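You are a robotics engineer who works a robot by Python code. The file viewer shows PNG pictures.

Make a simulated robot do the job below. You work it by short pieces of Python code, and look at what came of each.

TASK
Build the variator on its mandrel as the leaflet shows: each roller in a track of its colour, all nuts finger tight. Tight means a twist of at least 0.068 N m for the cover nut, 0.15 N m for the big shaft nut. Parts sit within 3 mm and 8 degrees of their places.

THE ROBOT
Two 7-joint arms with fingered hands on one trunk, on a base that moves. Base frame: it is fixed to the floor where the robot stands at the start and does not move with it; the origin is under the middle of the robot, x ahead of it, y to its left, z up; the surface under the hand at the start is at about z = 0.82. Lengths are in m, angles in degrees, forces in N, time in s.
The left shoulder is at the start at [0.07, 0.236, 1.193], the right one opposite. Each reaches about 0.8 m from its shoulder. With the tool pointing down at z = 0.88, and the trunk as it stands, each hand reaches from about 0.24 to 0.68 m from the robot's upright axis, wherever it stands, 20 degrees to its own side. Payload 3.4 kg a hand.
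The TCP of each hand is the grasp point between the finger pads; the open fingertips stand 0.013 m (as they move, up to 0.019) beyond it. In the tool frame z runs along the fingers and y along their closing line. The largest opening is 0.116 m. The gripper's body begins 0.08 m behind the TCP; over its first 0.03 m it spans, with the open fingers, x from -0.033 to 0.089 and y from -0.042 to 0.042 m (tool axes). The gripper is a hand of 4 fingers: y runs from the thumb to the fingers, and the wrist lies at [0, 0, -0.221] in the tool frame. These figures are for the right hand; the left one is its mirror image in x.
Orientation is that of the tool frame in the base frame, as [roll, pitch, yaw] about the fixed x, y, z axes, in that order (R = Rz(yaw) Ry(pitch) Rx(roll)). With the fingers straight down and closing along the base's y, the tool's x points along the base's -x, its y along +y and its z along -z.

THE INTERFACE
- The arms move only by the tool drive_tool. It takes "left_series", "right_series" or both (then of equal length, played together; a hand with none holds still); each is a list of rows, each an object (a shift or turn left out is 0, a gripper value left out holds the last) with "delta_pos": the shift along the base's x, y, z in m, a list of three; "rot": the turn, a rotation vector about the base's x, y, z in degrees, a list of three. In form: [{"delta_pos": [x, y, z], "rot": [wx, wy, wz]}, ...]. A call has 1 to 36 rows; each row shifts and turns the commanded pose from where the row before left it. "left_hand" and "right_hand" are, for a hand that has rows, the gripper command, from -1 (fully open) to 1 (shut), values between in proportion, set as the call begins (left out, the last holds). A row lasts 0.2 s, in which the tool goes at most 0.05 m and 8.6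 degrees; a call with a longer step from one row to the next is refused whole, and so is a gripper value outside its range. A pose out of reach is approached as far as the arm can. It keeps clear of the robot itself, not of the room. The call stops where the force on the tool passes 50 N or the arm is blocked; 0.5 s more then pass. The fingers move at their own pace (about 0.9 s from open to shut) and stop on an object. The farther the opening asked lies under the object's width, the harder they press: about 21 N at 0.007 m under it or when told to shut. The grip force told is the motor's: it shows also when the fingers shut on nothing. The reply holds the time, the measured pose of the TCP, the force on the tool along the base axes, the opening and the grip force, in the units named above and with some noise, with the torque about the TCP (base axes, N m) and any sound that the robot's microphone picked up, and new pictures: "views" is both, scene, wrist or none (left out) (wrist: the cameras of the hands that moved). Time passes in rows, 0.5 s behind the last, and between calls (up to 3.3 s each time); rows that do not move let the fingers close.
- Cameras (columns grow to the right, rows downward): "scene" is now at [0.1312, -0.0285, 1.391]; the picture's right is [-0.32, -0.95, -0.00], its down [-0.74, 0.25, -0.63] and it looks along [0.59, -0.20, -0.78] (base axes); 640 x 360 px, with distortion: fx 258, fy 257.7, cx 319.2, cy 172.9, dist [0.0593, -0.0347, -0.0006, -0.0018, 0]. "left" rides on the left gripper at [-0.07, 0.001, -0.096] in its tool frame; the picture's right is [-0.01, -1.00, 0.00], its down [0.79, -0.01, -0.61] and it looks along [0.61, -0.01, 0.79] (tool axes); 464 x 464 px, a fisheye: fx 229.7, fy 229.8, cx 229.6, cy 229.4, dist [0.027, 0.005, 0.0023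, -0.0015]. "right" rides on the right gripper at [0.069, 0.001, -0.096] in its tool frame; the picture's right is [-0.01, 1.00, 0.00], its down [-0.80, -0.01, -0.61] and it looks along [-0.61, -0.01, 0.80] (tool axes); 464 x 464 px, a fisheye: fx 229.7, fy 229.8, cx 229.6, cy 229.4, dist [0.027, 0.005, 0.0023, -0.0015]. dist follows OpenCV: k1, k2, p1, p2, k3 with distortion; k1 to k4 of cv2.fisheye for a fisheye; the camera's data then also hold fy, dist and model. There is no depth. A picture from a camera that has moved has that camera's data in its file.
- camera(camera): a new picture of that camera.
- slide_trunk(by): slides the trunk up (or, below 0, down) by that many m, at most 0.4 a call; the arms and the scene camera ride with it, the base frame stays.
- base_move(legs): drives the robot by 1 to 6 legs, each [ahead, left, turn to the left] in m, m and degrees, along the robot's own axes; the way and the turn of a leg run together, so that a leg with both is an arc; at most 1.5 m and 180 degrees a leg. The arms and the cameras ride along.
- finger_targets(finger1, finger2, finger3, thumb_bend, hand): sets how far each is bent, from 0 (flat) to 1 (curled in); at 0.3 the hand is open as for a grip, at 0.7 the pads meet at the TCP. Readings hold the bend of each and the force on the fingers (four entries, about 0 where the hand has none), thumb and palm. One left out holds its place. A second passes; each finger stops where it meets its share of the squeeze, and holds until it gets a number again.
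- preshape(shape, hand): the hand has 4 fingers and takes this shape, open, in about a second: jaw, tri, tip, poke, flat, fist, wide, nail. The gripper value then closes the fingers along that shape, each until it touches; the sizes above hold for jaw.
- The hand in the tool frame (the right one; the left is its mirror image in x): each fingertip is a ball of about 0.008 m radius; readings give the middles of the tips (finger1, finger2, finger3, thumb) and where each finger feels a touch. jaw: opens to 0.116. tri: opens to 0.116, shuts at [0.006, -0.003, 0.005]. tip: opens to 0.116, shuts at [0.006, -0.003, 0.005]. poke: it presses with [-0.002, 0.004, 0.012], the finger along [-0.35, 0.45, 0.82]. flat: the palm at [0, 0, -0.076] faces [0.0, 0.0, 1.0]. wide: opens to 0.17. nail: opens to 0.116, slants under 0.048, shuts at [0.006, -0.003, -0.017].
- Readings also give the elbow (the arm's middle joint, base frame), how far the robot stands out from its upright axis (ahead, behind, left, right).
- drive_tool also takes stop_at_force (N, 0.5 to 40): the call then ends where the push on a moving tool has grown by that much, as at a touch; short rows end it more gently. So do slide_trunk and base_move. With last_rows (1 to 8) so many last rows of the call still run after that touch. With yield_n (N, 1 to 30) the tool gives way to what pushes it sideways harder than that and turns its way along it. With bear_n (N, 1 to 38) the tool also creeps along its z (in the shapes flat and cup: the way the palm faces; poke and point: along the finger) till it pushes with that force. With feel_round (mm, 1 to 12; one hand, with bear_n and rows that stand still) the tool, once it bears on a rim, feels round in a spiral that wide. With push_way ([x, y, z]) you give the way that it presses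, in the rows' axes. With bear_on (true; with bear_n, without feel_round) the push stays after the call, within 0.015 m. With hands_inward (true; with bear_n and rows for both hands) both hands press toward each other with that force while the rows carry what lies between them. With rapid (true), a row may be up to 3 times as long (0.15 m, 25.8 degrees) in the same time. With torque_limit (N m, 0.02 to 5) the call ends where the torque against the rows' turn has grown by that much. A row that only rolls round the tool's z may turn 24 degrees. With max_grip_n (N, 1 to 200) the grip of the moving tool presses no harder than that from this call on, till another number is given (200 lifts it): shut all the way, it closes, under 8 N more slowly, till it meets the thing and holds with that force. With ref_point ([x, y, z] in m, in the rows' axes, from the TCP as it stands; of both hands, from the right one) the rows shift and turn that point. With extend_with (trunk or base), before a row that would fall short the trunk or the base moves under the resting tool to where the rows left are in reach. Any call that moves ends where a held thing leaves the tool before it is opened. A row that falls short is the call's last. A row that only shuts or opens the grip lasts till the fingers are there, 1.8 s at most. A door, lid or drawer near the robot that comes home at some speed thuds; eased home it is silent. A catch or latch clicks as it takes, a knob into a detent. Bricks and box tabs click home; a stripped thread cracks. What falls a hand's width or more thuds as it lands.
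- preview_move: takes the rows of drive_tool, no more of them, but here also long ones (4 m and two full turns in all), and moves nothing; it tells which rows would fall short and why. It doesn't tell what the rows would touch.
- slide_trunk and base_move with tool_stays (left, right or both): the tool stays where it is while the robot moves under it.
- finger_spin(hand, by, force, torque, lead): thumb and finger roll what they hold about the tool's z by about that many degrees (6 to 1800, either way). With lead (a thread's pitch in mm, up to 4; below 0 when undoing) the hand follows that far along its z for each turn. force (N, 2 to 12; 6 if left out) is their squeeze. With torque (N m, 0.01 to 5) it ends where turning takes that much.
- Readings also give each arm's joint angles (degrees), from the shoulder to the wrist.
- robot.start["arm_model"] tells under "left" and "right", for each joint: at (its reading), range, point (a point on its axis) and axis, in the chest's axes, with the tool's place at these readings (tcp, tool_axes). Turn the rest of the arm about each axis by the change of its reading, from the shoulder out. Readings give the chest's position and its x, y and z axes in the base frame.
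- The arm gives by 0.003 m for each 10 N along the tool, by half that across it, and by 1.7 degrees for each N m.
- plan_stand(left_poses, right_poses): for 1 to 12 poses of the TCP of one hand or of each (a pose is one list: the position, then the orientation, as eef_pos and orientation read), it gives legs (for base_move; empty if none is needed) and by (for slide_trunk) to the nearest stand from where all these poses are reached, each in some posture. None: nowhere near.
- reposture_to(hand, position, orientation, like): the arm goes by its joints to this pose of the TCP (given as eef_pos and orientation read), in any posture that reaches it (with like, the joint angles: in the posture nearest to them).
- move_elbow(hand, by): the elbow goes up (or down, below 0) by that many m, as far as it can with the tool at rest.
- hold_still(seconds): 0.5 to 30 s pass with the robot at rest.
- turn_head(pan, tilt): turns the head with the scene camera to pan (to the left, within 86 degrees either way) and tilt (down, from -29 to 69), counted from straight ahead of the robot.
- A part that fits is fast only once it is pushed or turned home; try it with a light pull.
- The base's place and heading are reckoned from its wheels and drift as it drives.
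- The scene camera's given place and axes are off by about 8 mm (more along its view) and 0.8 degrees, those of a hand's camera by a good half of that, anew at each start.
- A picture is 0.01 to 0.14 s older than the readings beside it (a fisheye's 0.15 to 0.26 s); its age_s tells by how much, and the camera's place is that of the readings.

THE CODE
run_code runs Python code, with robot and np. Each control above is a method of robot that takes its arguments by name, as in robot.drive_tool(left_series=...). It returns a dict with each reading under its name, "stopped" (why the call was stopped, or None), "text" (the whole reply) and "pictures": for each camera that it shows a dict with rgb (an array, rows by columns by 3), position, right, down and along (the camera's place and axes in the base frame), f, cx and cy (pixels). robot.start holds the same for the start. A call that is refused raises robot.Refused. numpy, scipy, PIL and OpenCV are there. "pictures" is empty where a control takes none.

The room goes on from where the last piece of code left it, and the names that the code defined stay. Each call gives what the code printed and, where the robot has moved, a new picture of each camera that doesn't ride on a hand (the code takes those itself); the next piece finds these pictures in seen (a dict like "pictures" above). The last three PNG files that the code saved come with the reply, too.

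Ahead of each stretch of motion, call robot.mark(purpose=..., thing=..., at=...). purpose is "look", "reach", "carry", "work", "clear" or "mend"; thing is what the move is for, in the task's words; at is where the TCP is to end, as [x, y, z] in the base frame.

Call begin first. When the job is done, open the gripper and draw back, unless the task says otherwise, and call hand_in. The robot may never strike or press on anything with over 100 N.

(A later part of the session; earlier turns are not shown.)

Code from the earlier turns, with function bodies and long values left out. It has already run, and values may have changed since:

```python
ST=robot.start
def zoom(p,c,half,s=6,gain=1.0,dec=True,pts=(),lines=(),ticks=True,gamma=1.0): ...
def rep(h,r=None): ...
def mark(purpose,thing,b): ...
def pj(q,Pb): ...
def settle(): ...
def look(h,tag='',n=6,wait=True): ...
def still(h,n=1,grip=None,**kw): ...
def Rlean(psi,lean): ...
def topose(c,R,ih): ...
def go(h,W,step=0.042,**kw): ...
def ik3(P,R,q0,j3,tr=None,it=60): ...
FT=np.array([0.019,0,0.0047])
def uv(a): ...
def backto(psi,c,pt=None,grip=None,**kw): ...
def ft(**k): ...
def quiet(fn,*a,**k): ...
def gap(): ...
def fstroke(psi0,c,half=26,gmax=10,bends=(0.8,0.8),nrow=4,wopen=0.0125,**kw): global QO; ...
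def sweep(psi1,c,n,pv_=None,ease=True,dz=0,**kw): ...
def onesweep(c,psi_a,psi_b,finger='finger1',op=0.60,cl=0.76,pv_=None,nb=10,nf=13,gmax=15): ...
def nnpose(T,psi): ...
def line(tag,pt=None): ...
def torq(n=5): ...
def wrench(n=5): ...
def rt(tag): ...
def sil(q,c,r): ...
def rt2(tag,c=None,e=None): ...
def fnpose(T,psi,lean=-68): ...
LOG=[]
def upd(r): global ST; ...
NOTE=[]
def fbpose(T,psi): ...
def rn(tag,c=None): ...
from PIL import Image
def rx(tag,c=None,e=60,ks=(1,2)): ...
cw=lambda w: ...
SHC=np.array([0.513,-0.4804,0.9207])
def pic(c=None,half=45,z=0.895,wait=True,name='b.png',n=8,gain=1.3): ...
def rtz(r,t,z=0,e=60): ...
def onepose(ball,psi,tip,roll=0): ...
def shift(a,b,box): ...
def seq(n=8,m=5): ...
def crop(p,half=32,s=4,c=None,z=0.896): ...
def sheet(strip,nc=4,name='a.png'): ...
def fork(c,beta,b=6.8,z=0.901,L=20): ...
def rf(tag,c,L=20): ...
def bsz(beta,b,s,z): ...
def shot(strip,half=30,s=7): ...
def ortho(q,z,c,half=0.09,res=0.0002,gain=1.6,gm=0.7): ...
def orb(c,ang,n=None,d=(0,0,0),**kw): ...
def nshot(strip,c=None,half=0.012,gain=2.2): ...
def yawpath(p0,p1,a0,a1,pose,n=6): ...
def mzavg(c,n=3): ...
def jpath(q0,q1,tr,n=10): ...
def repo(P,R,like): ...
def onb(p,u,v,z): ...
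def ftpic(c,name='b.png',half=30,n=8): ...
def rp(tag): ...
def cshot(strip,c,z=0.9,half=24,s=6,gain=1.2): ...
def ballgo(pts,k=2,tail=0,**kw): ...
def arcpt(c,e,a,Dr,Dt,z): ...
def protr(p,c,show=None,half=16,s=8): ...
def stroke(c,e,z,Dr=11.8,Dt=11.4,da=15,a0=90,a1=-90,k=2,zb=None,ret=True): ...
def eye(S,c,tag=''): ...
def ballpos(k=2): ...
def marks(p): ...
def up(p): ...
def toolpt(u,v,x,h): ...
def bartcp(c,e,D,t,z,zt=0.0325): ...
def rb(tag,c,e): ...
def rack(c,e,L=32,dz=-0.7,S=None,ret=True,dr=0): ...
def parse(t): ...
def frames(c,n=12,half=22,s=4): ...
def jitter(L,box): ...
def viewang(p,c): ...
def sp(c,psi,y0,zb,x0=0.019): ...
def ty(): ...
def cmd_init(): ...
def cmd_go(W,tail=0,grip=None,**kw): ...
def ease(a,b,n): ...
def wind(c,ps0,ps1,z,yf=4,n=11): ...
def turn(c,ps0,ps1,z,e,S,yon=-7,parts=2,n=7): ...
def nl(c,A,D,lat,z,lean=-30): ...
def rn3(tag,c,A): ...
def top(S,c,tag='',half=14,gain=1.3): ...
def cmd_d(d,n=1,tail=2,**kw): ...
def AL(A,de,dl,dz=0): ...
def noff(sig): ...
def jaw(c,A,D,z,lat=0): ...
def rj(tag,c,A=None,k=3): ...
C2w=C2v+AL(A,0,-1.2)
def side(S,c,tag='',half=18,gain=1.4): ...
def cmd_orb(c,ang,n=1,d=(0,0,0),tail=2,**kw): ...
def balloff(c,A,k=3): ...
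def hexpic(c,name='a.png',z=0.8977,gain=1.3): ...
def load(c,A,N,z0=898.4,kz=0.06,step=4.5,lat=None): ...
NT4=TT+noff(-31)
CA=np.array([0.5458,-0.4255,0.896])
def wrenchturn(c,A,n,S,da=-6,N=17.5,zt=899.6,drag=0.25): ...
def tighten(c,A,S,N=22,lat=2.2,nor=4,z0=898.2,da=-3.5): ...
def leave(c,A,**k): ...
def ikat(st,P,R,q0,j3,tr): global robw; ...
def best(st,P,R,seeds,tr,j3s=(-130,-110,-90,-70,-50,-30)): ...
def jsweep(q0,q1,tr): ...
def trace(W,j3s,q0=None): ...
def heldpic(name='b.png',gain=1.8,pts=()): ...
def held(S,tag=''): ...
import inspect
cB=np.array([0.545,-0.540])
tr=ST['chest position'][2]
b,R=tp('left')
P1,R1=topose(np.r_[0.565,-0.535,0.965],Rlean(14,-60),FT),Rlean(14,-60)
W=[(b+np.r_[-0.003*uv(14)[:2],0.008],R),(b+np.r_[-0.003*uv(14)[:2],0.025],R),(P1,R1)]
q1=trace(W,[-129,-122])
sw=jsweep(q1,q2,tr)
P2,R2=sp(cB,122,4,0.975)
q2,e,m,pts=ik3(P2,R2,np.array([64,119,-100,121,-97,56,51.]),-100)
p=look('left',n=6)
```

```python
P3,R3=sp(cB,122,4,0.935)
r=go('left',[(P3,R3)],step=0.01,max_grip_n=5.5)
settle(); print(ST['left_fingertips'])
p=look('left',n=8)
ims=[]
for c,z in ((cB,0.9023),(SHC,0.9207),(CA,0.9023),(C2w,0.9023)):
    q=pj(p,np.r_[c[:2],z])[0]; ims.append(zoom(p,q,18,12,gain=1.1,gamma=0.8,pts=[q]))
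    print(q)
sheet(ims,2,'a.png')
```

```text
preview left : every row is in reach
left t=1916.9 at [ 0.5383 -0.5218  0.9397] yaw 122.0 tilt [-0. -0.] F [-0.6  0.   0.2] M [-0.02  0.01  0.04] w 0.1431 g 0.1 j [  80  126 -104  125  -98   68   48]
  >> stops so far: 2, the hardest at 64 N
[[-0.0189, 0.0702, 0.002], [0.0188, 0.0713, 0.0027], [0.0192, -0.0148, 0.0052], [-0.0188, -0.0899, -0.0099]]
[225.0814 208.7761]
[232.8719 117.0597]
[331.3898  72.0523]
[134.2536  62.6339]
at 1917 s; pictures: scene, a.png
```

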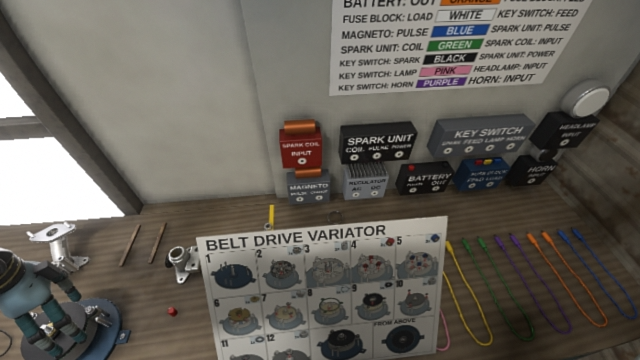

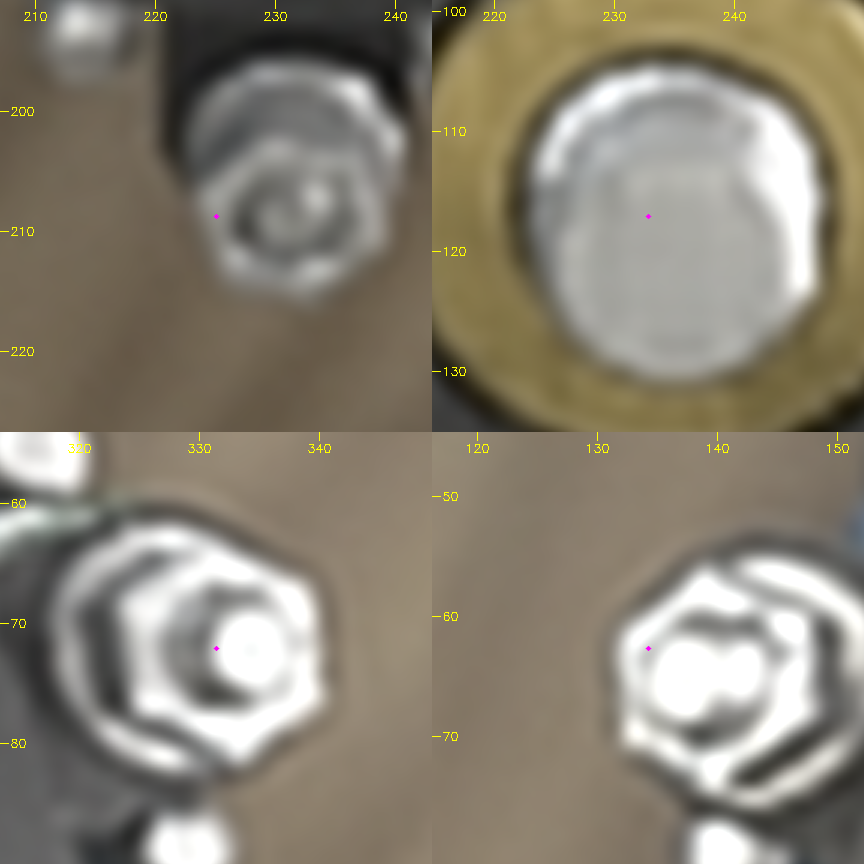

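```python
for nm,(x,y),z in (('B',(231,208.7),0.9023),('shaft',(235,121),0.9207),('A',(334.3,72),0.9023),('C',(137.2,65),0.9023)):
    print(nm,onb(p,x,y,z))
print(ST['left_fingertips']); still(1.0) if False else None
```

```text
B [ 0.5485 -0.5377  0.9023]
shaft [ 0.515  -0.4816  0.9207]
A [ 0.5472 -0.4242  0.9023]
C [ 0.4497 -0.4827  0.9023]
[[-0.0189, 0.0702, 0.002], [0.0188, 0.0713, 0.0027], [0.0192, -0.0148, 0.0052], [-0.0188, -0.0899, -0.0099]]
at 1917 s; pictures: none, as the robot has not moved
```

```python
cB=np.array([0.5485,-0.5377]); e=300
mark('work','cover nut',sp(cB,122,4,0.900)[0])
r=go('left',[sp(cB,122,4,0.915),sp(cB,122,4,0.9005)],step=0.008,stop_at_force=4)
settle(); cmd_init(); S=[]; rx('free',cB,e,(2,)); eye(S,cB,'before'); print(ST['left_fingertips'])
cmd_go([sp(cB,122,y,0.9005) for y in (0,-3,-7)],tail=2); rx('on',cB,e,(2,)); eye(S,cB,'on')
sheet(S,2,'a.png')
```

```text
preview left : every row is in reach
left t=1919.8 at [ 0.5418 -0.5195  0.9052] yaw 122.0 tilt [-0. -0.] F [-0.9 -0.5  0.2] M [ 0.03 -0.03 -0.02] w 0.1638 g 0.0 j [  79  122 -109  121 -101   63   49]
  >> stops so far: 2, the hardest at 64 N
free t1920.3 yaw 122 F(-0.4 -0.3 0.1) Mz -0.013 ff [0.0, 0.1, 0.1, 0.0] g 0.0 f3(0.0 18.6 0.8997) 
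[[-0.0185, 0.0894, -0.0082], [0.0196, 0.0916, -0.0097], [0.0192, -0.0148, 0.0052], [-0.0184, -0.0931, -0.0116]]
on t1922.0 yaw 122 F(-0.2 1.2 0.5) Mz 0.016 ff [0.1, 0.0, 1.8, 0.0] g 1.2 f3(0.4 8.8 0.8987)@[0.0 5.6 0.2]
at 1922 s; pictures: scene, a.png
```

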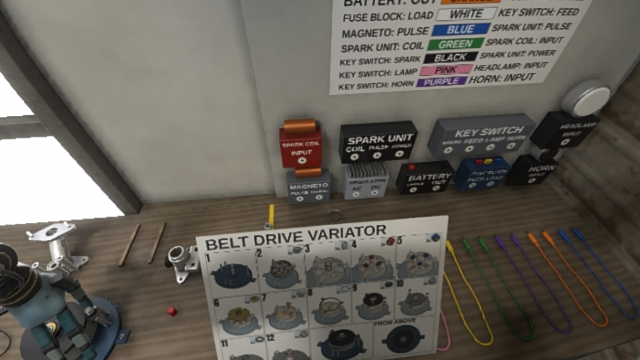

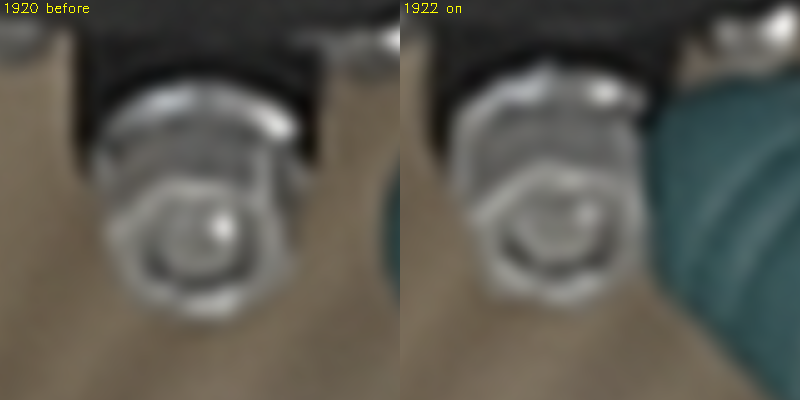

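```python
z=0.9012
cmd_go([sp(cB,ps,-7,z) for ps in ease(122,-60,14)],rapid=True); rx('sw',cB,e,(2,)); eye(S,cB,'1')
wind(cB,-60,122,z); turn(cB,122,-60,z,e,S,parts=2,n=7)
sheet(S,3,'a.png'); print(NOTE[-3:] if isinstance(NOTE,list) else NOTE); rep('left')
```

```text
sw t1925.5 yaw -60 F(0.6 -1.5 0.5) Mz -0.043 ff [0.0, 0.0, 1.4, 0.1] g 0.5 f3(-0.2 -11.9 0.9008)@[-1.6 5.5 1.0] 
on t1930.7 yaw 122 F(-0.5 2.0 -0.8) Mz -0.010 ff [0.0, 0.0, 2.1, 0.0] g 1.2 f3(0.6 9.7 0.9009)@[-2.6 6.8 0.3] 
sw t1932.7 yaw 31 F(2.6 1.7 -1.0) Mz 0.009 ff [0.1, 0.0, 2.2, 0.1] g 1.1 f3(11.7 0.3 0.8999)@[0.3 6.0 0.1] 
sw t1934.7 yaw -60 F(1.8 -1.0 0.0) Mz 0.020 ff [0.0, 0.0, 2.2, 0.0] g 0.6 f3(-0.5 -13.8 0.8999)@[1.2 6.3 0.0] 
[(1079.9, "stopped in row 12 (left hand): the force on the tool changed by as much as was asked; the commanded pose now lies on the row's line, as far along as the tool got"), (1336.4, 'stopped in row 3 (left hand): the force on the tool passed its limit at 64 N (the readings are from after the stop); the commanded pose is now the measured one'), (1337.1, 'stopped in row 2 (left hand): the held thing left the tool; the commanded pose is now the measured one')]
left t=1934.7 at [ 0.5631 -0.5513  0.9056] yaw -59.8 tilt [-0.1  0.3] F [ 0.  -2.1  0. ] M [-0.02  0.    0.05] w 0.1699 g 0.6 j [  72  114 -103  122 -100   61 -124]
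at 1935 s; pictures: scene, a.png
```

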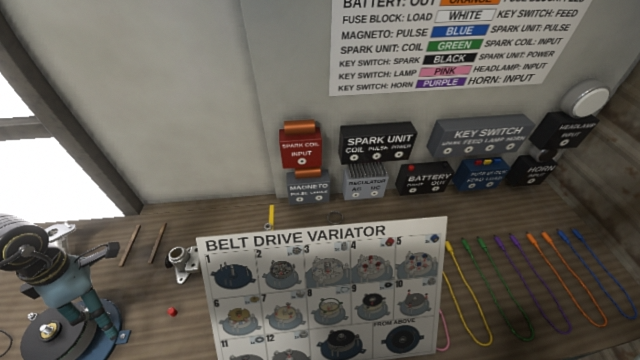

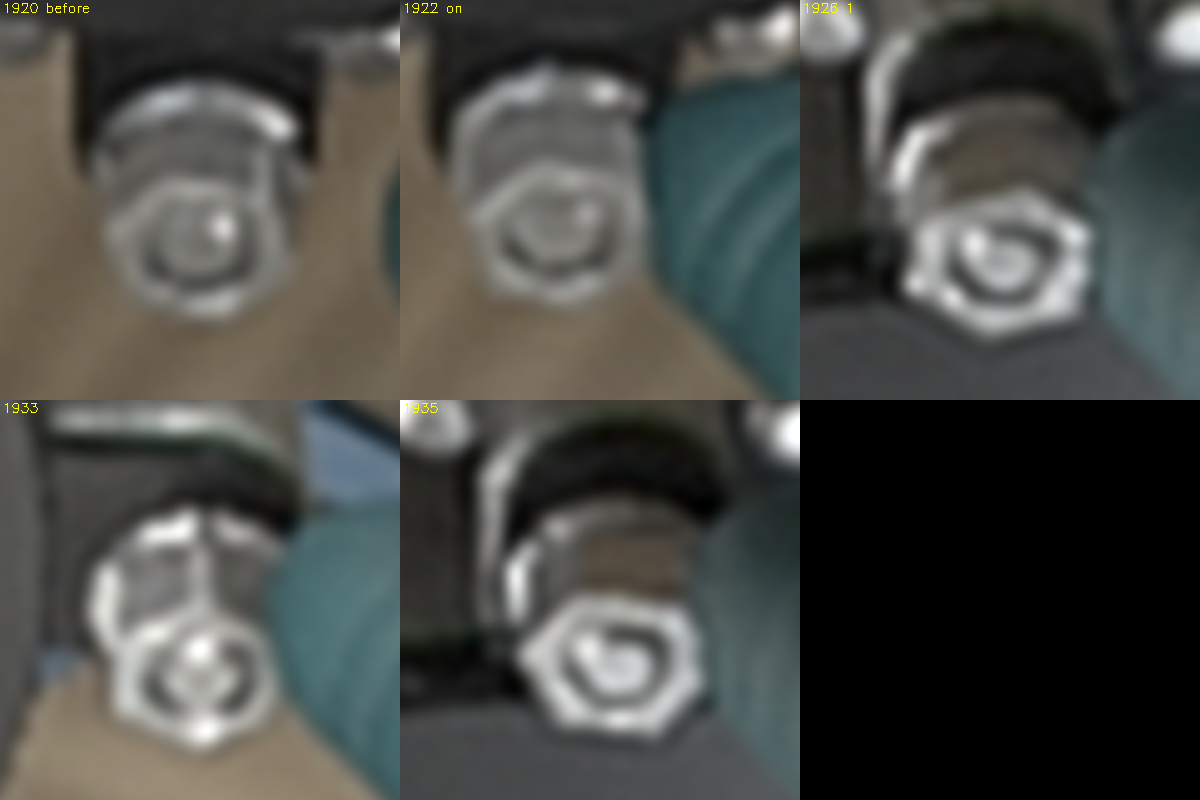

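```python
cB=np.array([0.5485,-0.5377])-0.0014*uv(30)[:2]; print(cB)
S=[S[-1]]
for k,z in enumerate((0.9008,0.9005,0.9002,0.9000)):
    wind(cB,-60,122,z); turn(cB,122,-60,z,e,S,parts=1,n=14)
    if ST['stopped']: break
sheet(S,3,'a.png')
```

```text
[ 0.5473 -0.5384]
on t1938.8 yaw 122 F(-0.6 1.9 0.3) Mz -0.019 ff [0.0, 0.2, 1.6, 0.0] g 0.8 f3(0.2 12.9 0.8998)@[0.2 8.3 0.0] 
sw t1942.2 yaw -60 F(1.4 -1.8 0.0) Mz 0.028 ff [0.0, 0.0, 1.6, 0.0] g 1.1 f3(-0.2 -12.8 0.8983)@[2.1 7.2 -0.2] 
on t1946.6 yaw 122 F(-0.1 2.7 0.9) Mz 0.069 ff [0.0, 0.0, 2.7, 0.1] g 1.1 f3(-0.0 10.4 0.8986)@[0.4 6.3 0.5] 
sw t1950.6 yaw -60 F(0.4 -1.8 0.1) Mz 0.016 ff [0.1, 0.0, 1.7, 0.1] g 1.1 f3(-0.7 -11.8 0.8995)@[0.7 5.7 0.4] 
on t1954.6 yaw 122 F(-0.7 3.1 0.4) Mz 0.006 ff [0.0, 0.0, 2.7, 0.0] g 1.5 f3(-0.1 12.6 0.9010)@[-0.5 8.3 0.0] 
sw t1957.9 yaw -60 F(-0.1 -1.9 0.0) Mz -0.035 ff [0.1, 0.0, 1.2, 0.1] g 1.1 f3(-1.4 -10.9 0.8994)@[-0.9 7.2 0.1] 
on t1962.1 yaw 122 F(-0.3 2.7 0.1) Mz 0.008 ff [0.0, 0.0, 2.2, 0.1] g 1.5 f3(-0.2 10.9 0.9002)@[-0.1 5.7 -0.5] 
sw t1965.5 yaw -60 F(-0.3 -1.6 1.0) Mz 0.012 ff [0.1, 0.0, 2.0, 0.0] g 1.0 f3(-0.2 -11.6 0.8992)@[1.1 5.3 -0.2]
at 1966 s; pictures: scene, a.png
```

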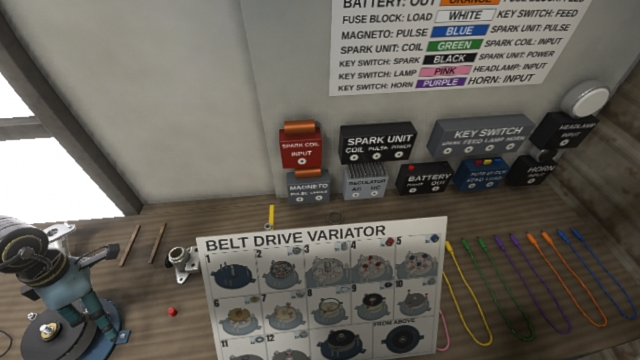

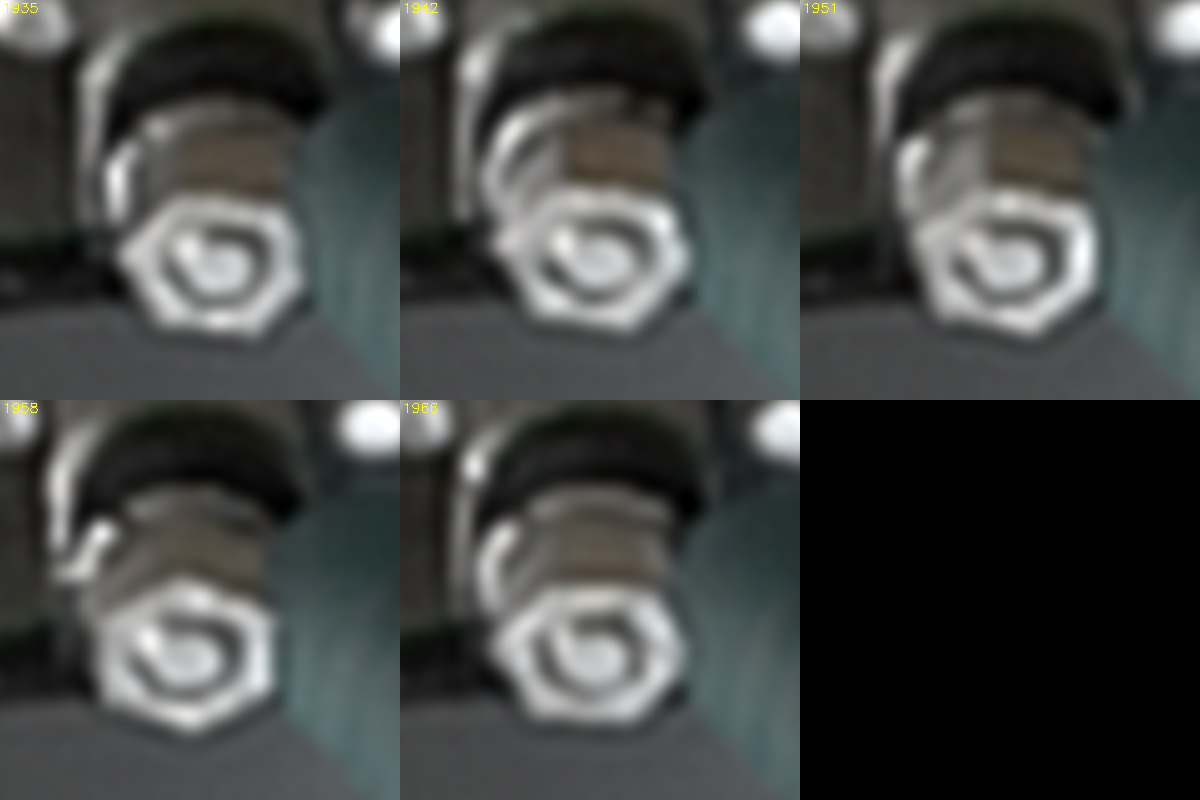

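```python
z=0.9003; S=[]
wind(cB,-60,122,z); eye(S,cB,'free')
cmd_go([sp(cB,122,y,z) for y in (0,-3,-7)],tail=1); rx('on',cB,e,(2,)); eye(S,cB,'on')
A_=np.linspace(122,-60,7)
for k in range(6):
    cmd_go([sp(cB,ps,-7,z) for ps in ease(A_[k],A_[k+1],3)],rapid=True); rx('sw',cB,e,(2,)); eye(S,cB,'%.0f'%A_[k+1])
sheet(S,4,'a.png')
```

```text
on t1969.9 yaw 122 F(-1.0 2.4 1.8) Mz 0.025 ff [0.0, 0.0, 2.8, 0.0] g 1.4 f3(-0.9 11.4 0.9006)@[0.8 6.4 -0.5] 
sw t1971.1 yaw 92 F(0.5 1.4 0.4) Mz -0.030 ff [0.0, 0.0, 1.8, 0.0] g 1.3 f3(5.7 9.8 0.8979)@[-0.5 6.1 0.8] 
sw t1972.4 yaw 61 F(0.8 1.3 -0.6) Mz 0.001 ff [0.0, 0.0, 2.1, 0.0] g 1.7 f3(10.1 5.2 0.8983)@[1.3 5.3 -0.9] 
sw t1973.7 yaw 31 F(0.5 0.5 0.7) Mz 0.027 ff [0.1, 0.1, 1.7, 0.1] g 1.0 f3(12.8 -0.5 0.8989)@[-0.8 6.5 0.2] 
sw t1974.9 yaw 1 F(1.1 -0.2 -0.3) Mz 0.030 ff [0.1, 0.1, 1.6, 0.0] g 1.0 f3(10.5 -8.2 0.8988)@[0.2 6.8 0.7] 
sw t1976.2 yaw -30 F(-0.3 -0.8 0.4) Mz 0.005 ff [0.0, 0.1, 0.7, 0.0] g 0.5 f3(4.1 -11.3 0.9005)@[-1.9 6.8 0.9] 
sw t1977.5 yaw -60 F(1.0 -0.2 -0.5) Mz 0.002 ff [0.0, 0.1, 1.2, 0.0] g 0.1 f3(-1.3 -12.9 0.9002)@[0.1 8.2 -0.5]
at 1977 s; pictures: scene, a.png
```

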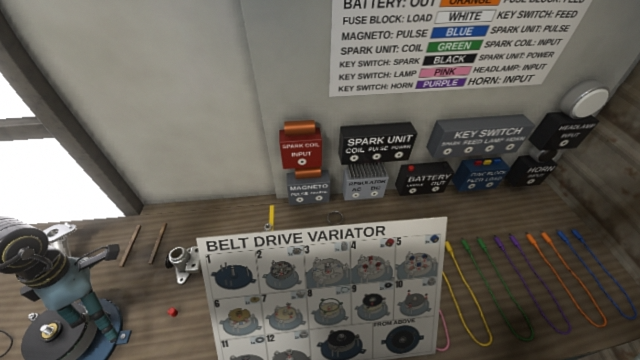

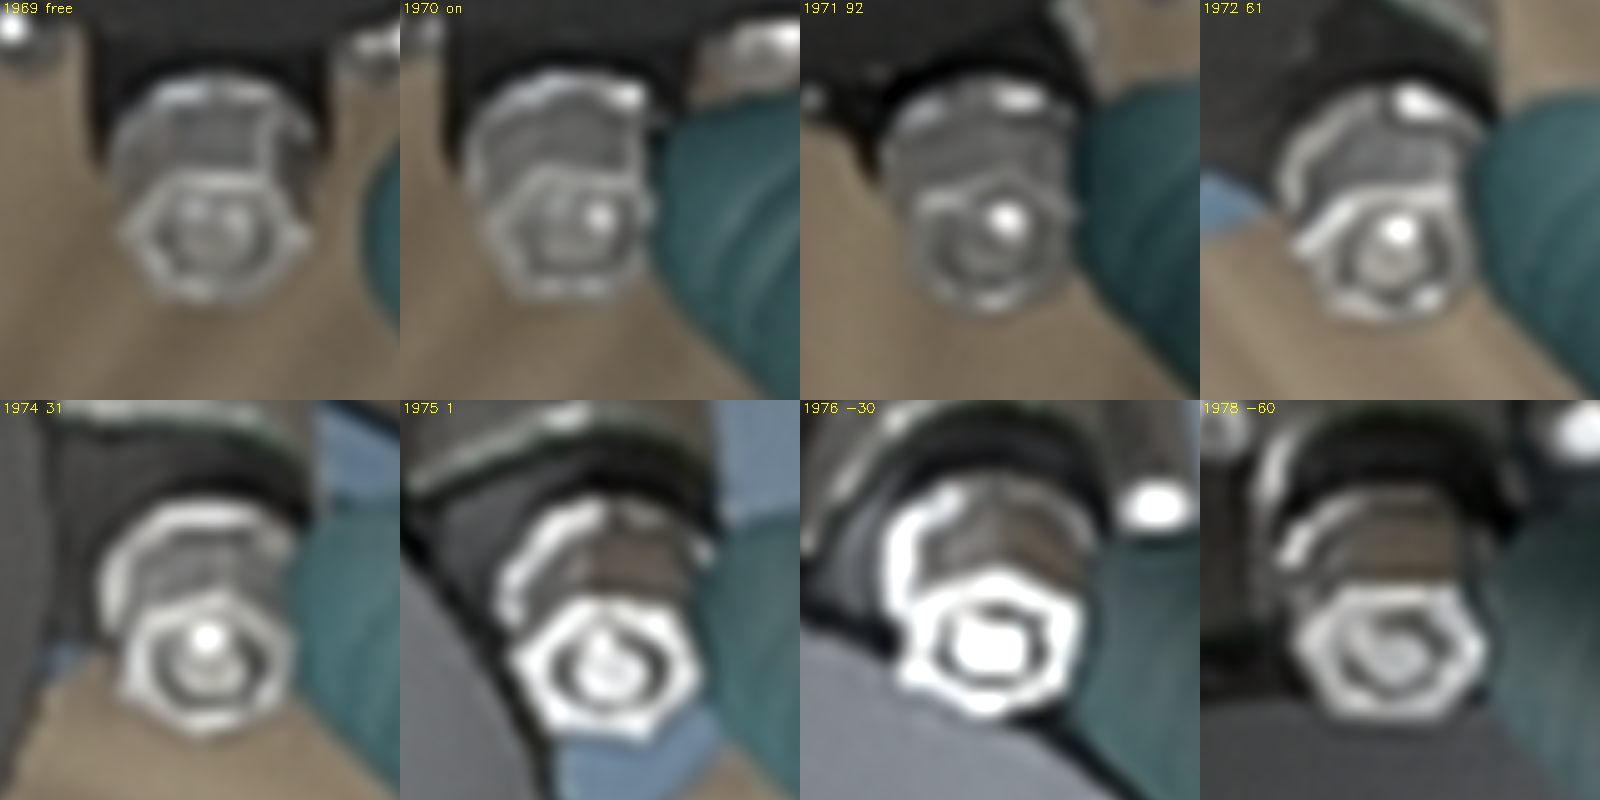

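```python
z=0.9003; S=[]
wind(cB,-60,122,z); eye(S,cB,'free')
cmd_go([sp(cB,122,y,z) for y in (0,-4,-9)],tail=2,max_grip_n=10); rx('on',cB,e,(2,)); eye(S,cB,'on')
A_=np.linspace(122,-60,7)
for k in range(6):
    cmd_go([sp(cB,ps,-9,z) for ps in ease(A_[k],A_[k+1],3)],rapid=True); rx('sw',cB,e,(2,)); eye(S,cB,'%.0f'%A_[k+1])
sheet(S,4,'a.png')
```

```text
on t1982.1 yaw 122 F(-0.7 3.2 1.4) Mz 0.011 ff [0.0, 0.1, 3.4, 0.1] g 1.9 f3(-1.9 11.1 0.8989)@[1.5 6.9 0.8] 
sw t1983.3 yaw 92 F(0.4 3.2 0.8) Mz -0.032 ff [0.1, 0.0, 3.1, 0.1] g 1.6 f3(3.1 10.9 0.8975)@[0.8 6.8 -0.4] 
sw t1984.5 yaw 61 F(1.4 0.6 -0.1) Mz -0.035 ff [0.1, 0.0, 0.8, 0.0] g 0.1 f3(7.0 2.7 0.8983)@[-0.2 3.7 0.4] 
sw t1985.9 yaw 31 F(2.0 -0.0 0.3) Mz -0.002 ff [0.0, 0.0, 1.3, 0.0] g 1.0 f3(8.5 -2.1 0.8990)@[-2.2 3.0 -0.2] 
sw t1987.1 yaw 1 F(1.2 -0.8 0.6) Mz -0.004 ff [0.1, 0.0, 1.5, 0.0] g 1.1 f3(6.5 -6.9 0.8989)@[-0.5 3.8 -0.2] 
sw t1988.3 yaw -29 F(0.0 -1.4 -0.6) Mz 0.006 ff [0.1, 0.0, 1.1, 0.1] g 0.1 f3(1.6 -9.6 0.8993)@[-2.4 3.3 -1.1] 
sw t1989.6 yaw -60 F(0.8 -0.1 0.9) Mz -0.007 ff [0.1, 0.0, 0.5, 0.0] g 0.7 f3(-2.1 -9.0 0.8999)@[0.9 3.7 0.3]
at 1990 s; pictures: scene, a.png
```

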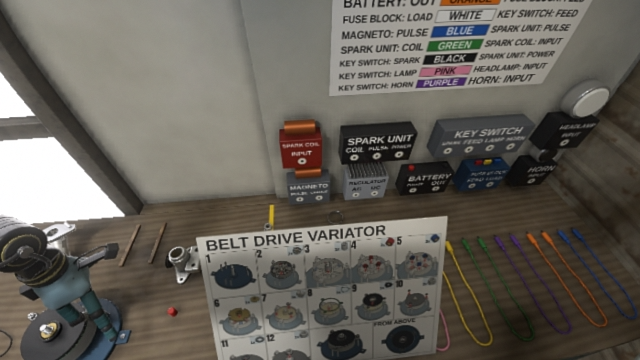

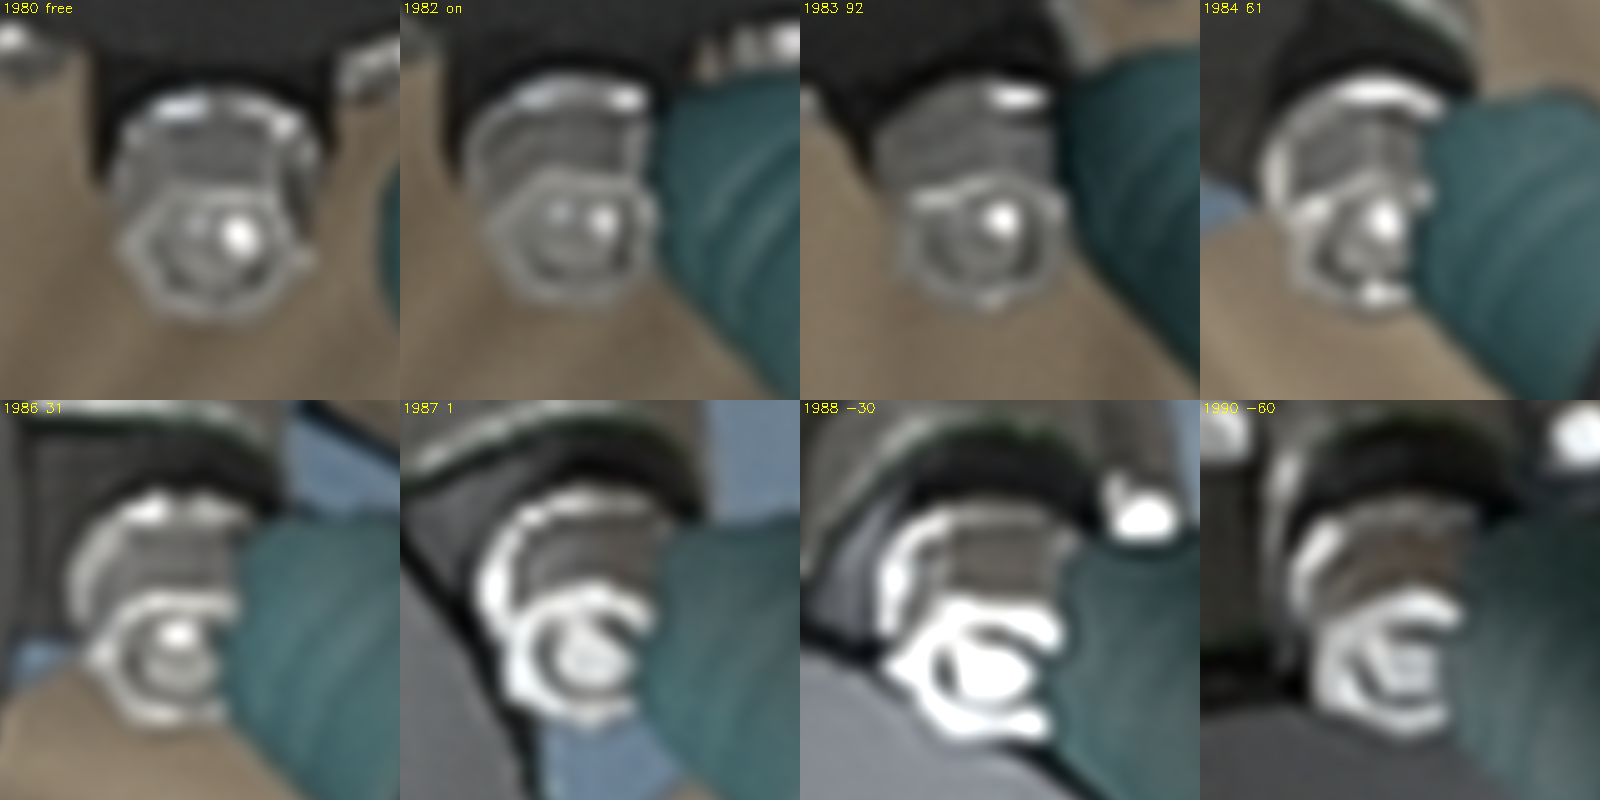

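```python
cmd_go([sp(cB,-60,y,0.9008) for y in (-3,4)],tail=1,max_grip_n=6)
print(type(LOG),len(LOG)); x=LOG[-1]; print(x if not isinstance(x,dict) else list(x.keys()))
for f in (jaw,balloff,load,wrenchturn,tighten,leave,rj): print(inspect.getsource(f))
print(NT4)
```

```text
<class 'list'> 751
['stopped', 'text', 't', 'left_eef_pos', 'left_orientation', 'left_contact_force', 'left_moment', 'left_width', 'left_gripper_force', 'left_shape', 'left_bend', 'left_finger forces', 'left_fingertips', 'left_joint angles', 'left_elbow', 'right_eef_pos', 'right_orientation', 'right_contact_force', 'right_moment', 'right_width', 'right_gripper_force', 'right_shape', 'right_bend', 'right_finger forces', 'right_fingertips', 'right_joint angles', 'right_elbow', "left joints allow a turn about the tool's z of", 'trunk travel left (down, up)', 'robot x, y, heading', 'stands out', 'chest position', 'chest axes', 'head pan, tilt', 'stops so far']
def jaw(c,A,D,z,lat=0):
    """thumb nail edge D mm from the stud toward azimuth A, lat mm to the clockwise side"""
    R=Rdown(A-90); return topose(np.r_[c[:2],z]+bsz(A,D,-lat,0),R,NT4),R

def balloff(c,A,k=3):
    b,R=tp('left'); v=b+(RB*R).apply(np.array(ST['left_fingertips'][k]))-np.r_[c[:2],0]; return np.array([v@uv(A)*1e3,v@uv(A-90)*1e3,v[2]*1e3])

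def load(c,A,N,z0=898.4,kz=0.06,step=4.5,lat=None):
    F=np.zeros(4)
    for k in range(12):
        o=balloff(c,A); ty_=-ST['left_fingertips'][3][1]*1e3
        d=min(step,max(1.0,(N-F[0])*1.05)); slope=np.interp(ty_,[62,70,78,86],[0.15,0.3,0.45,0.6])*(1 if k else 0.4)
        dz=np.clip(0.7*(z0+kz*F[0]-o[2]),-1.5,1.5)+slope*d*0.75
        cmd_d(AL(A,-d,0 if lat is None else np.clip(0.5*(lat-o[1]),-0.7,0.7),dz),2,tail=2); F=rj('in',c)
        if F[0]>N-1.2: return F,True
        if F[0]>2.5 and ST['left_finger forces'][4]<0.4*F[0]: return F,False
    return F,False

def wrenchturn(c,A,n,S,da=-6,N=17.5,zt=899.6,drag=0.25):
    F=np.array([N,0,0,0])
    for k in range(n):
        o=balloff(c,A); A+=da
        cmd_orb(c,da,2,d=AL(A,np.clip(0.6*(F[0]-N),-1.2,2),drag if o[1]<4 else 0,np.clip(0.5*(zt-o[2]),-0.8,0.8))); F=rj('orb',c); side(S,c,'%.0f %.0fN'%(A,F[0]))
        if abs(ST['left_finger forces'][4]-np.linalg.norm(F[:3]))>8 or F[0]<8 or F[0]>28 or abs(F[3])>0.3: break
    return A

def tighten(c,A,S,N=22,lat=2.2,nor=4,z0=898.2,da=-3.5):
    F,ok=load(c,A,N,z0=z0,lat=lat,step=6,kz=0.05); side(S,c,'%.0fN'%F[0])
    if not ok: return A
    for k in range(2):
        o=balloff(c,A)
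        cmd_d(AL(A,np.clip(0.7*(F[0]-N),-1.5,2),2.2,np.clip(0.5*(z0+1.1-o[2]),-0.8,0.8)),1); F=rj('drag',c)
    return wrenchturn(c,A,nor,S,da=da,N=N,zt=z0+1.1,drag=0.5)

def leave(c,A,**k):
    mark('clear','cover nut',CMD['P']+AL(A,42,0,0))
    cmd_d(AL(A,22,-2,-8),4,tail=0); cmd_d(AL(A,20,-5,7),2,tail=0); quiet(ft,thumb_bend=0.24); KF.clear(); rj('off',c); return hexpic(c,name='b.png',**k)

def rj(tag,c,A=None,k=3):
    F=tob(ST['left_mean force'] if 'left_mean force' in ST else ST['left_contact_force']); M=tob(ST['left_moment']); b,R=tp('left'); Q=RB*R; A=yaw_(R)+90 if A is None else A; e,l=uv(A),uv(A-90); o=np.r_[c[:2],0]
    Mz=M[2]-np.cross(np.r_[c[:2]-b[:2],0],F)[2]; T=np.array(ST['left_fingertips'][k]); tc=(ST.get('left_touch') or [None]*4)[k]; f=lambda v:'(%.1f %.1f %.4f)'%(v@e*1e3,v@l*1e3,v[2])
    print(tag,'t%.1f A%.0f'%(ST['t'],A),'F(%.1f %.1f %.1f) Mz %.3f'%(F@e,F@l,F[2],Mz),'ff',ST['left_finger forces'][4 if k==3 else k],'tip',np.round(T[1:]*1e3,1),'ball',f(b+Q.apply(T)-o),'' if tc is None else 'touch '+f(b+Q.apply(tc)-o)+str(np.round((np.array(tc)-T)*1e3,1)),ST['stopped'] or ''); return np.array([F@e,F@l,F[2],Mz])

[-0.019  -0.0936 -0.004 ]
at 1991 s; pictures: scene
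```

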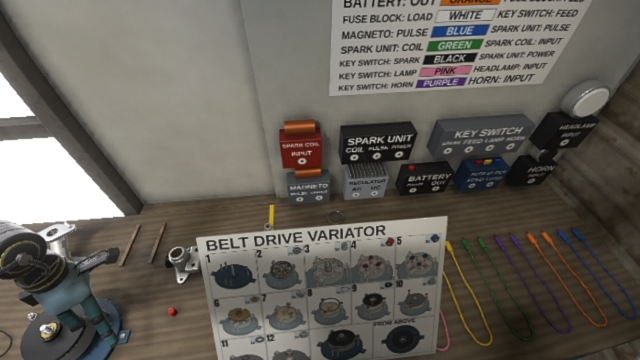

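```python
for x in LOG:
    if 'left_fingertips' not in x: continue
    T=np.array(x['left_fingertips'])
    if T[1,1]>0.08 and T[3,1]<-0.08 and abs(T[2,1])<0.04 and x['left_finger forces'][2]>0.3:
        tc=(x.get('left_touch') or [None]*4)[2]
        print('%.0f'%x['t'],'yaw %.0f'%x['left_orientation'][2],'z %.4f'%(x['left_eef_pos'][2]-T[2,2]),'ff',x['left_finger forces'][2],'F',np.round(x.get('left_mean force',x['left_contact_force']),1),'tip',np.round(T[2]*1e3,1),None if tc is None else np.round((np.array(tc)-T[2])*1e3,1),x['left_shape'])
```

```text
1581 yaw 172 z 0.8982 ff 5.3 F [ 0.3 -4.5  0.4] tip [ 18.9 -17.2   5.6] [ 1.9  5.1 -1. ] fingers
1582 yaw 110 z 0.8987 ff 5.6 F [-3.8 -3.1 -0.5] tip [ 19.5 -15.3   5. ] [1.1 4.7 0.1] fingers
1586 yaw -14 z 0.8989 ff 1.0 F [-0.1  1.5  0.3] tip [ 19.  -15.4   4.2] [-3.   5.3  0.8] fingers
1592 yaw 169 z 0.8996 ff 1.9 F [-0.7 -1.9  0.6] tip [ 19.5 -17.8   4.9] [1.1 5.8 0.6] fingers
1593 yaw 109 z 0.8996 ff 2.4 F [-1.2 -1.   0.5] tip [ 19.  -18.4   5.5] [0.1 6.8 0.1] fingers
1595 yaw 49 z 0.8984 ff 2.7 F [-1.5  0.2  0.2] tip [ 19.  -18.    5.3] [1.9 6.8 1.6] fingers
1596 yaw -11 z 0.8982 ff 1.6 F [0.1 1.3 0.4] tip [ 19.8 -15.7   5.1] [0.4 5.4 0.2] fingers
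1601 yaw 169 z 0.8996 ff 2.8 F [-0.9 -3.   1.4] tip [ 18.7 -17.7   5.5] [1.4 7.1 0.9] fingers
1604 yaw -13 z 0.8978 ff 1.6 F [ 0.   1.1 -1.2] tip [ 18.6 -17.2   4.9] [1.4 6.1 0.1] fingers
1608 yaw 169 z 0.8986 ff 2.1 F [ 0.2 -2.3  0.3] tip [ 19.  -17.2   5.5] [ 0.2  7.2 -0.9] fingers
1612 yaw -13 z 0.8990 ff 1.1 F [ 0.6  1.2 -0.3] tip [ 18.9 -17.9   5. ] [-2.   7.4  0. ] fingers
1616 yaw 169 z 0.8987 ff 2.4 F [-0.6 -2.1  0.7] tip [ 19.9 -16.8   5.5] [-1.5  6.7  0.1] fingers
1620 yaw -13 z 0.8973 ff 1.9 F [-0.2  2.2  1.4] tip [ 19.3 -19.    5.3] [-0.4  7.3 -0.2] fingers
1624 yaw 169 z 0.8989 ff 2.2 F [-1.1 -1.9  0.5] tip [ 18.5 -17.9   4.9] [ 1.5  7.1 -0.4] fingers
1626 yaw 109 z 0.8991 ff 2.2 F [-1.3 -0.7 -0.3] tip [ 19.5 -19.1   4.4] [-0.7  7.4  0.3] fingers
1627 yaw 48 z 0.8995 ff 2.9 F [-3.4 -0.3  0. ] tip [ 18.8 -20.5   5.5] [ 1.8  5.1 -0.2] fingers
1629 yaw -13 z 0.8982 ff 0.9 F [ 0.4  0.5 -0.3] tip [ 18.5 -18.9   5.3] [0.6 7.  0.2] fingers
1647 yaw 167 z 0.8975 ff 1.7 F [ 0.  -2.1  0.5] tip [ 18.6 -16.6   5.4] [ 1.7  5.8 -0.3] fingers
1648 yaw 107 z 0.9013 ff 2.4 F [-1.5 -1.9  0.1] tip [ 19.4 -20.    4.6] [1.4 6.2 2.5] fingers
1650 yaw 47 z 0.8984 ff 2.2 F [-2.5 -0.1  0.1] tip [ 18.9 -21.1   6.1] [1.9 7.3 0.9] fingers
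1653 yaw -13 z 0.8993 ff 1.4 F [ 1.   1.8 -0.2] tip [ 18.8 -17.4   5.7] [-1.9  6.1  1.2] fingers
1657 yaw 167 z 0.8996 ff 1.5 F [-0.4 -1.3  1.4] tip [ 18.8 -16.7   4.9] [1.2 7.1 0.9] fingers
1661 yaw 47 z 0.8974 ff 1.7 F [-1.9  1.3  1.2] tip [ 18.7 -16.7   6. ] [0.7 2.5 0.1] fingers
1662 yaw -13 z 0.9002 ff 0.8 F [-0.2  1.8  0.3] tip [ 18.8 -17.2   4. ] [0.5 3.6 1.6] fingers
1667 yaw 157 z 0.8990 ff 1.6 F [-0.1 -1.5  0.6] tip [ 19.2 -16.3   5.8] [ 2.   6.1 -0.8] fingers
1668 yaw 132 z 0.8991 ff 2.4 F [-0.2 -2.   0.4] tip [ 19.2 -16.7   4.7] [1.8 5.1 1.5] fingers
1670 yaw 107 z 0.8971 ff 1.3 F [-0.1 -0.4  0.4] tip [ 19.3 -16.9   6.6] [-0.5  5.7 -0.9] fingers
1671 yaw 82 z 0.8968 ff 2.2 F [-2.2 -1.7  1. ] tip [ 18.4 -17.7   7.3] [3.3 4.5 0.4] fingers
1672 yaw 57 z 0.8977 ff 1.8 F [-3.3  0.6  0.3] tip [ 18.9 -20.3   7.2] [-0.7  7.4 -0.1] fingers
1673 yaw 32 z 0.8990 ff 1.5 F [-1.2  0.4  0.2] tip [ 18.6 -18.4   6.9] [0.2 5.6 0.8] fingers
1681 yaw 88 z 0.9099 ff 0.9 F [ 0.1  0.6 -0. ] tip [ 19.3 -15.2   4.9] [-5.4 -1.3  9.8] fingers
1682 yaw 88 z 0.9100 ff 0.5 F [ 0.2  0.8 -0.3] tip [ 19.  -13.1   4.1] [-4.7 -3.2  6.7] fingers
1683 yaw 88 z 0.9111 ff 1.2 F [0.3 0.6 0.8] tip [ 19.1 -12.2   4.1] [-4.3 -3.6  6.3] fingers
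1684 yaw 88 z 0.9098 ff 2.1 F [1.4 1.9 0.8] tip [ 19.  -11.4   3.2] [-1.8 -5.   5.9] fingers
1688 yaw 88 z 0.9083 ff 1.4 F [0.3 1.4 0. ] tip [ 19.5 -12.6   4.7] [-5.9 -2.7  7.7] fingers
1688 yaw 88 z 0.9081 ff 4.3 F [ 0.8  4.1 -0.5] tip [ 18.9 -12.6   4.2] [-5.4 -1.8  7. ] fingers
1689 yaw 88 z 0.9089 ff 4.9 F [0.7 5.  0.7] tip [ 18.4 -10.7   3. ] [-4.4 -4.   6.9] fingers
1922 yaw -71 z 0.8981 ff 1.8 F [1.1 0.5 0.5] tip [ 19.9 -15.7   4.9] [0.  5.6 0.2] fingers
1926 yaw 107 z 0.9003 ff 1.4 F [-1.3 -1.   0.5] tip [ 19.3 -17.9   5.7] [-1.6  5.5  1. ] fingers
1931 yaw -71 z 0.9007 ff 2.1 F [ 1.8  1.  -0.8] tip [ 19.3 -16.3   4.7] [-2.6  6.8  0.3] fingers
1933 yaw -162 z 0.8989 ff 2.2 F [ 2.3 -2.1 -1. ] tip [ 18.8 -18.    6.1] [0.3 6.  0.1] fingers
1935 yaw 107 z 0.8992 ff 2.2 F [-0.5 -2.   0. ] tip [ 19.6 -19.6   5.8] [1.2 6.3 0. ] fingers
1939 yaw -71 z 0.8993 ff 1.6 F [1.7 1.1 0.3] tip [ 18.9 -18.7   6.4] [0.2 8.3 0. ] fingers
1942 yaw 107 z 0.8976 ff 1.6 F [-1.4 -1.8  0. ] tip [ 18.9 -18.7   6.4] [ 2.1  7.2 -0.2] fingers
1947 yaw -70 z 0.8976 ff 2.7 F [2.6 0.8 0.9] tip [ 19.3 -18.5   6.3] [0.4 6.3 0.5] fingers
1951 yaw 107 z 0.8980 ff 1.7 F [-1.6 -0.9  0.1] tip [ 18.7 -15.8   4.6] [0.7 5.7 0.4] fingers
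1955 yaw -71 z 0.9007 ff 2.7 F [2.8 1.5 0.4] tip [ 19.7 -18.6   5.1] [-0.5  8.3  0. ] fingers
1958 yaw 107 z 0.8983 ff 1.2 F [-1.9 -0.4  0. ] tip [ 19.8 -17.    4.8] [-0.9  7.2  0.1] fingers
1962 yaw -71 z 0.8995 ff 2.2 F [2.5 1.  0.1] tip [ 19.1 -16.9   5.6] [-0.1  5.7 -0.5] fingers
1966 yaw 107 z 0.8986 ff 2.0 F [-1.6 -0.1  1. ] tip [ 19.1 -16.9   5.6] [ 1.1  5.3 -0.2] fingers
1970 yaw -71 z 0.8998 ff 2.8 F [2.1 1.6 1.8] tip [ 19.1 -18.6   5.1] [ 0.8  6.4 -0.5] fingers
1971 yaw -101 z 0.8975 ff 1.8 F [ 1.5 -0.1  0.4] tip [ 19.5 -18.2   6.3] [-0.5  6.1  0.8] fingers
1972 yaw -131 z 0.8977 ff 2.1 F [ 1.5 -0.4 -0.6] tip [ 18.8 -17.7   5.5] [ 1.3  5.3 -0.9] fingers
1974 yaw -162 z 0.8987 ff 1.7 F [ 0.6 -0.4  0.7] tip [ 18.8 -18.9   5.7] [-0.8  6.5  0.2] fingers
1975 yaw 168 z 0.8977 ff 1.6 F [ 0.1 -1.1 -0.3] tip [ 18.8 -18.9   5.7] [0.2 6.8 0.7] fingers
1976 yaw 138 z 0.8995 ff 0.7 F [-0.9  0.1  0.4] tip [ 19.2 -18.2   5.4] [-1.9  6.8  0.9] fingers
1978 yaw 107 z 0.8993 ff 1.2 F [ 0.1 -1.  -0.5] tip [ 19.1 -17.6   5.6] [ 0.1  8.2 -0.5] fingers
1982 yaw -71 z 0.8993 ff 3.4 F [2.9 1.5 1.4] tip [ 18.1 -19.8   5.9] [1.5 6.9 0.8] fingers
1983 yaw -101 z 0.8971 ff 3.1 F [3.2 0.5 0.8] tip [ 18.1 -19.8   5.9] [ 0.8  6.8 -0.4] fingers
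1984 yaw -131 z 0.8982 ff 0.8 F [ 1.  -1.2 -0.1] tip [ 18.7 -17.9   5.7] [-0.2  3.7  0.4] fingers
1986 yaw -162 z 0.8985 ff 1.3 F [ 0.5 -1.9  0.3] tip [ 18.7 -17.9   5.7] [-2.2  3.  -0.2] fingers
1987 yaw 168 z 0.8982 ff 1.5 F [-0.4 -1.4  0.6] tip [ 19.5 -17.2   6.4] [-0.5  3.8 -0.2] fingers
1988 yaw 138 z 0.8987 ff 1.1 F [-1.3 -0.4 -0.6] tip [ 19.5 -17.2   6.4] [-2.4  3.3 -1.1] fingers
1990 yaw 108 z 0.8995 ff 0.5 F [ 0.1 -0.8  0.9] tip [ 18.7 -15.8   5. ] [0.9 3.7 0.3] fingers
at 1991 s; pictures: none, as the robot has not moved
```

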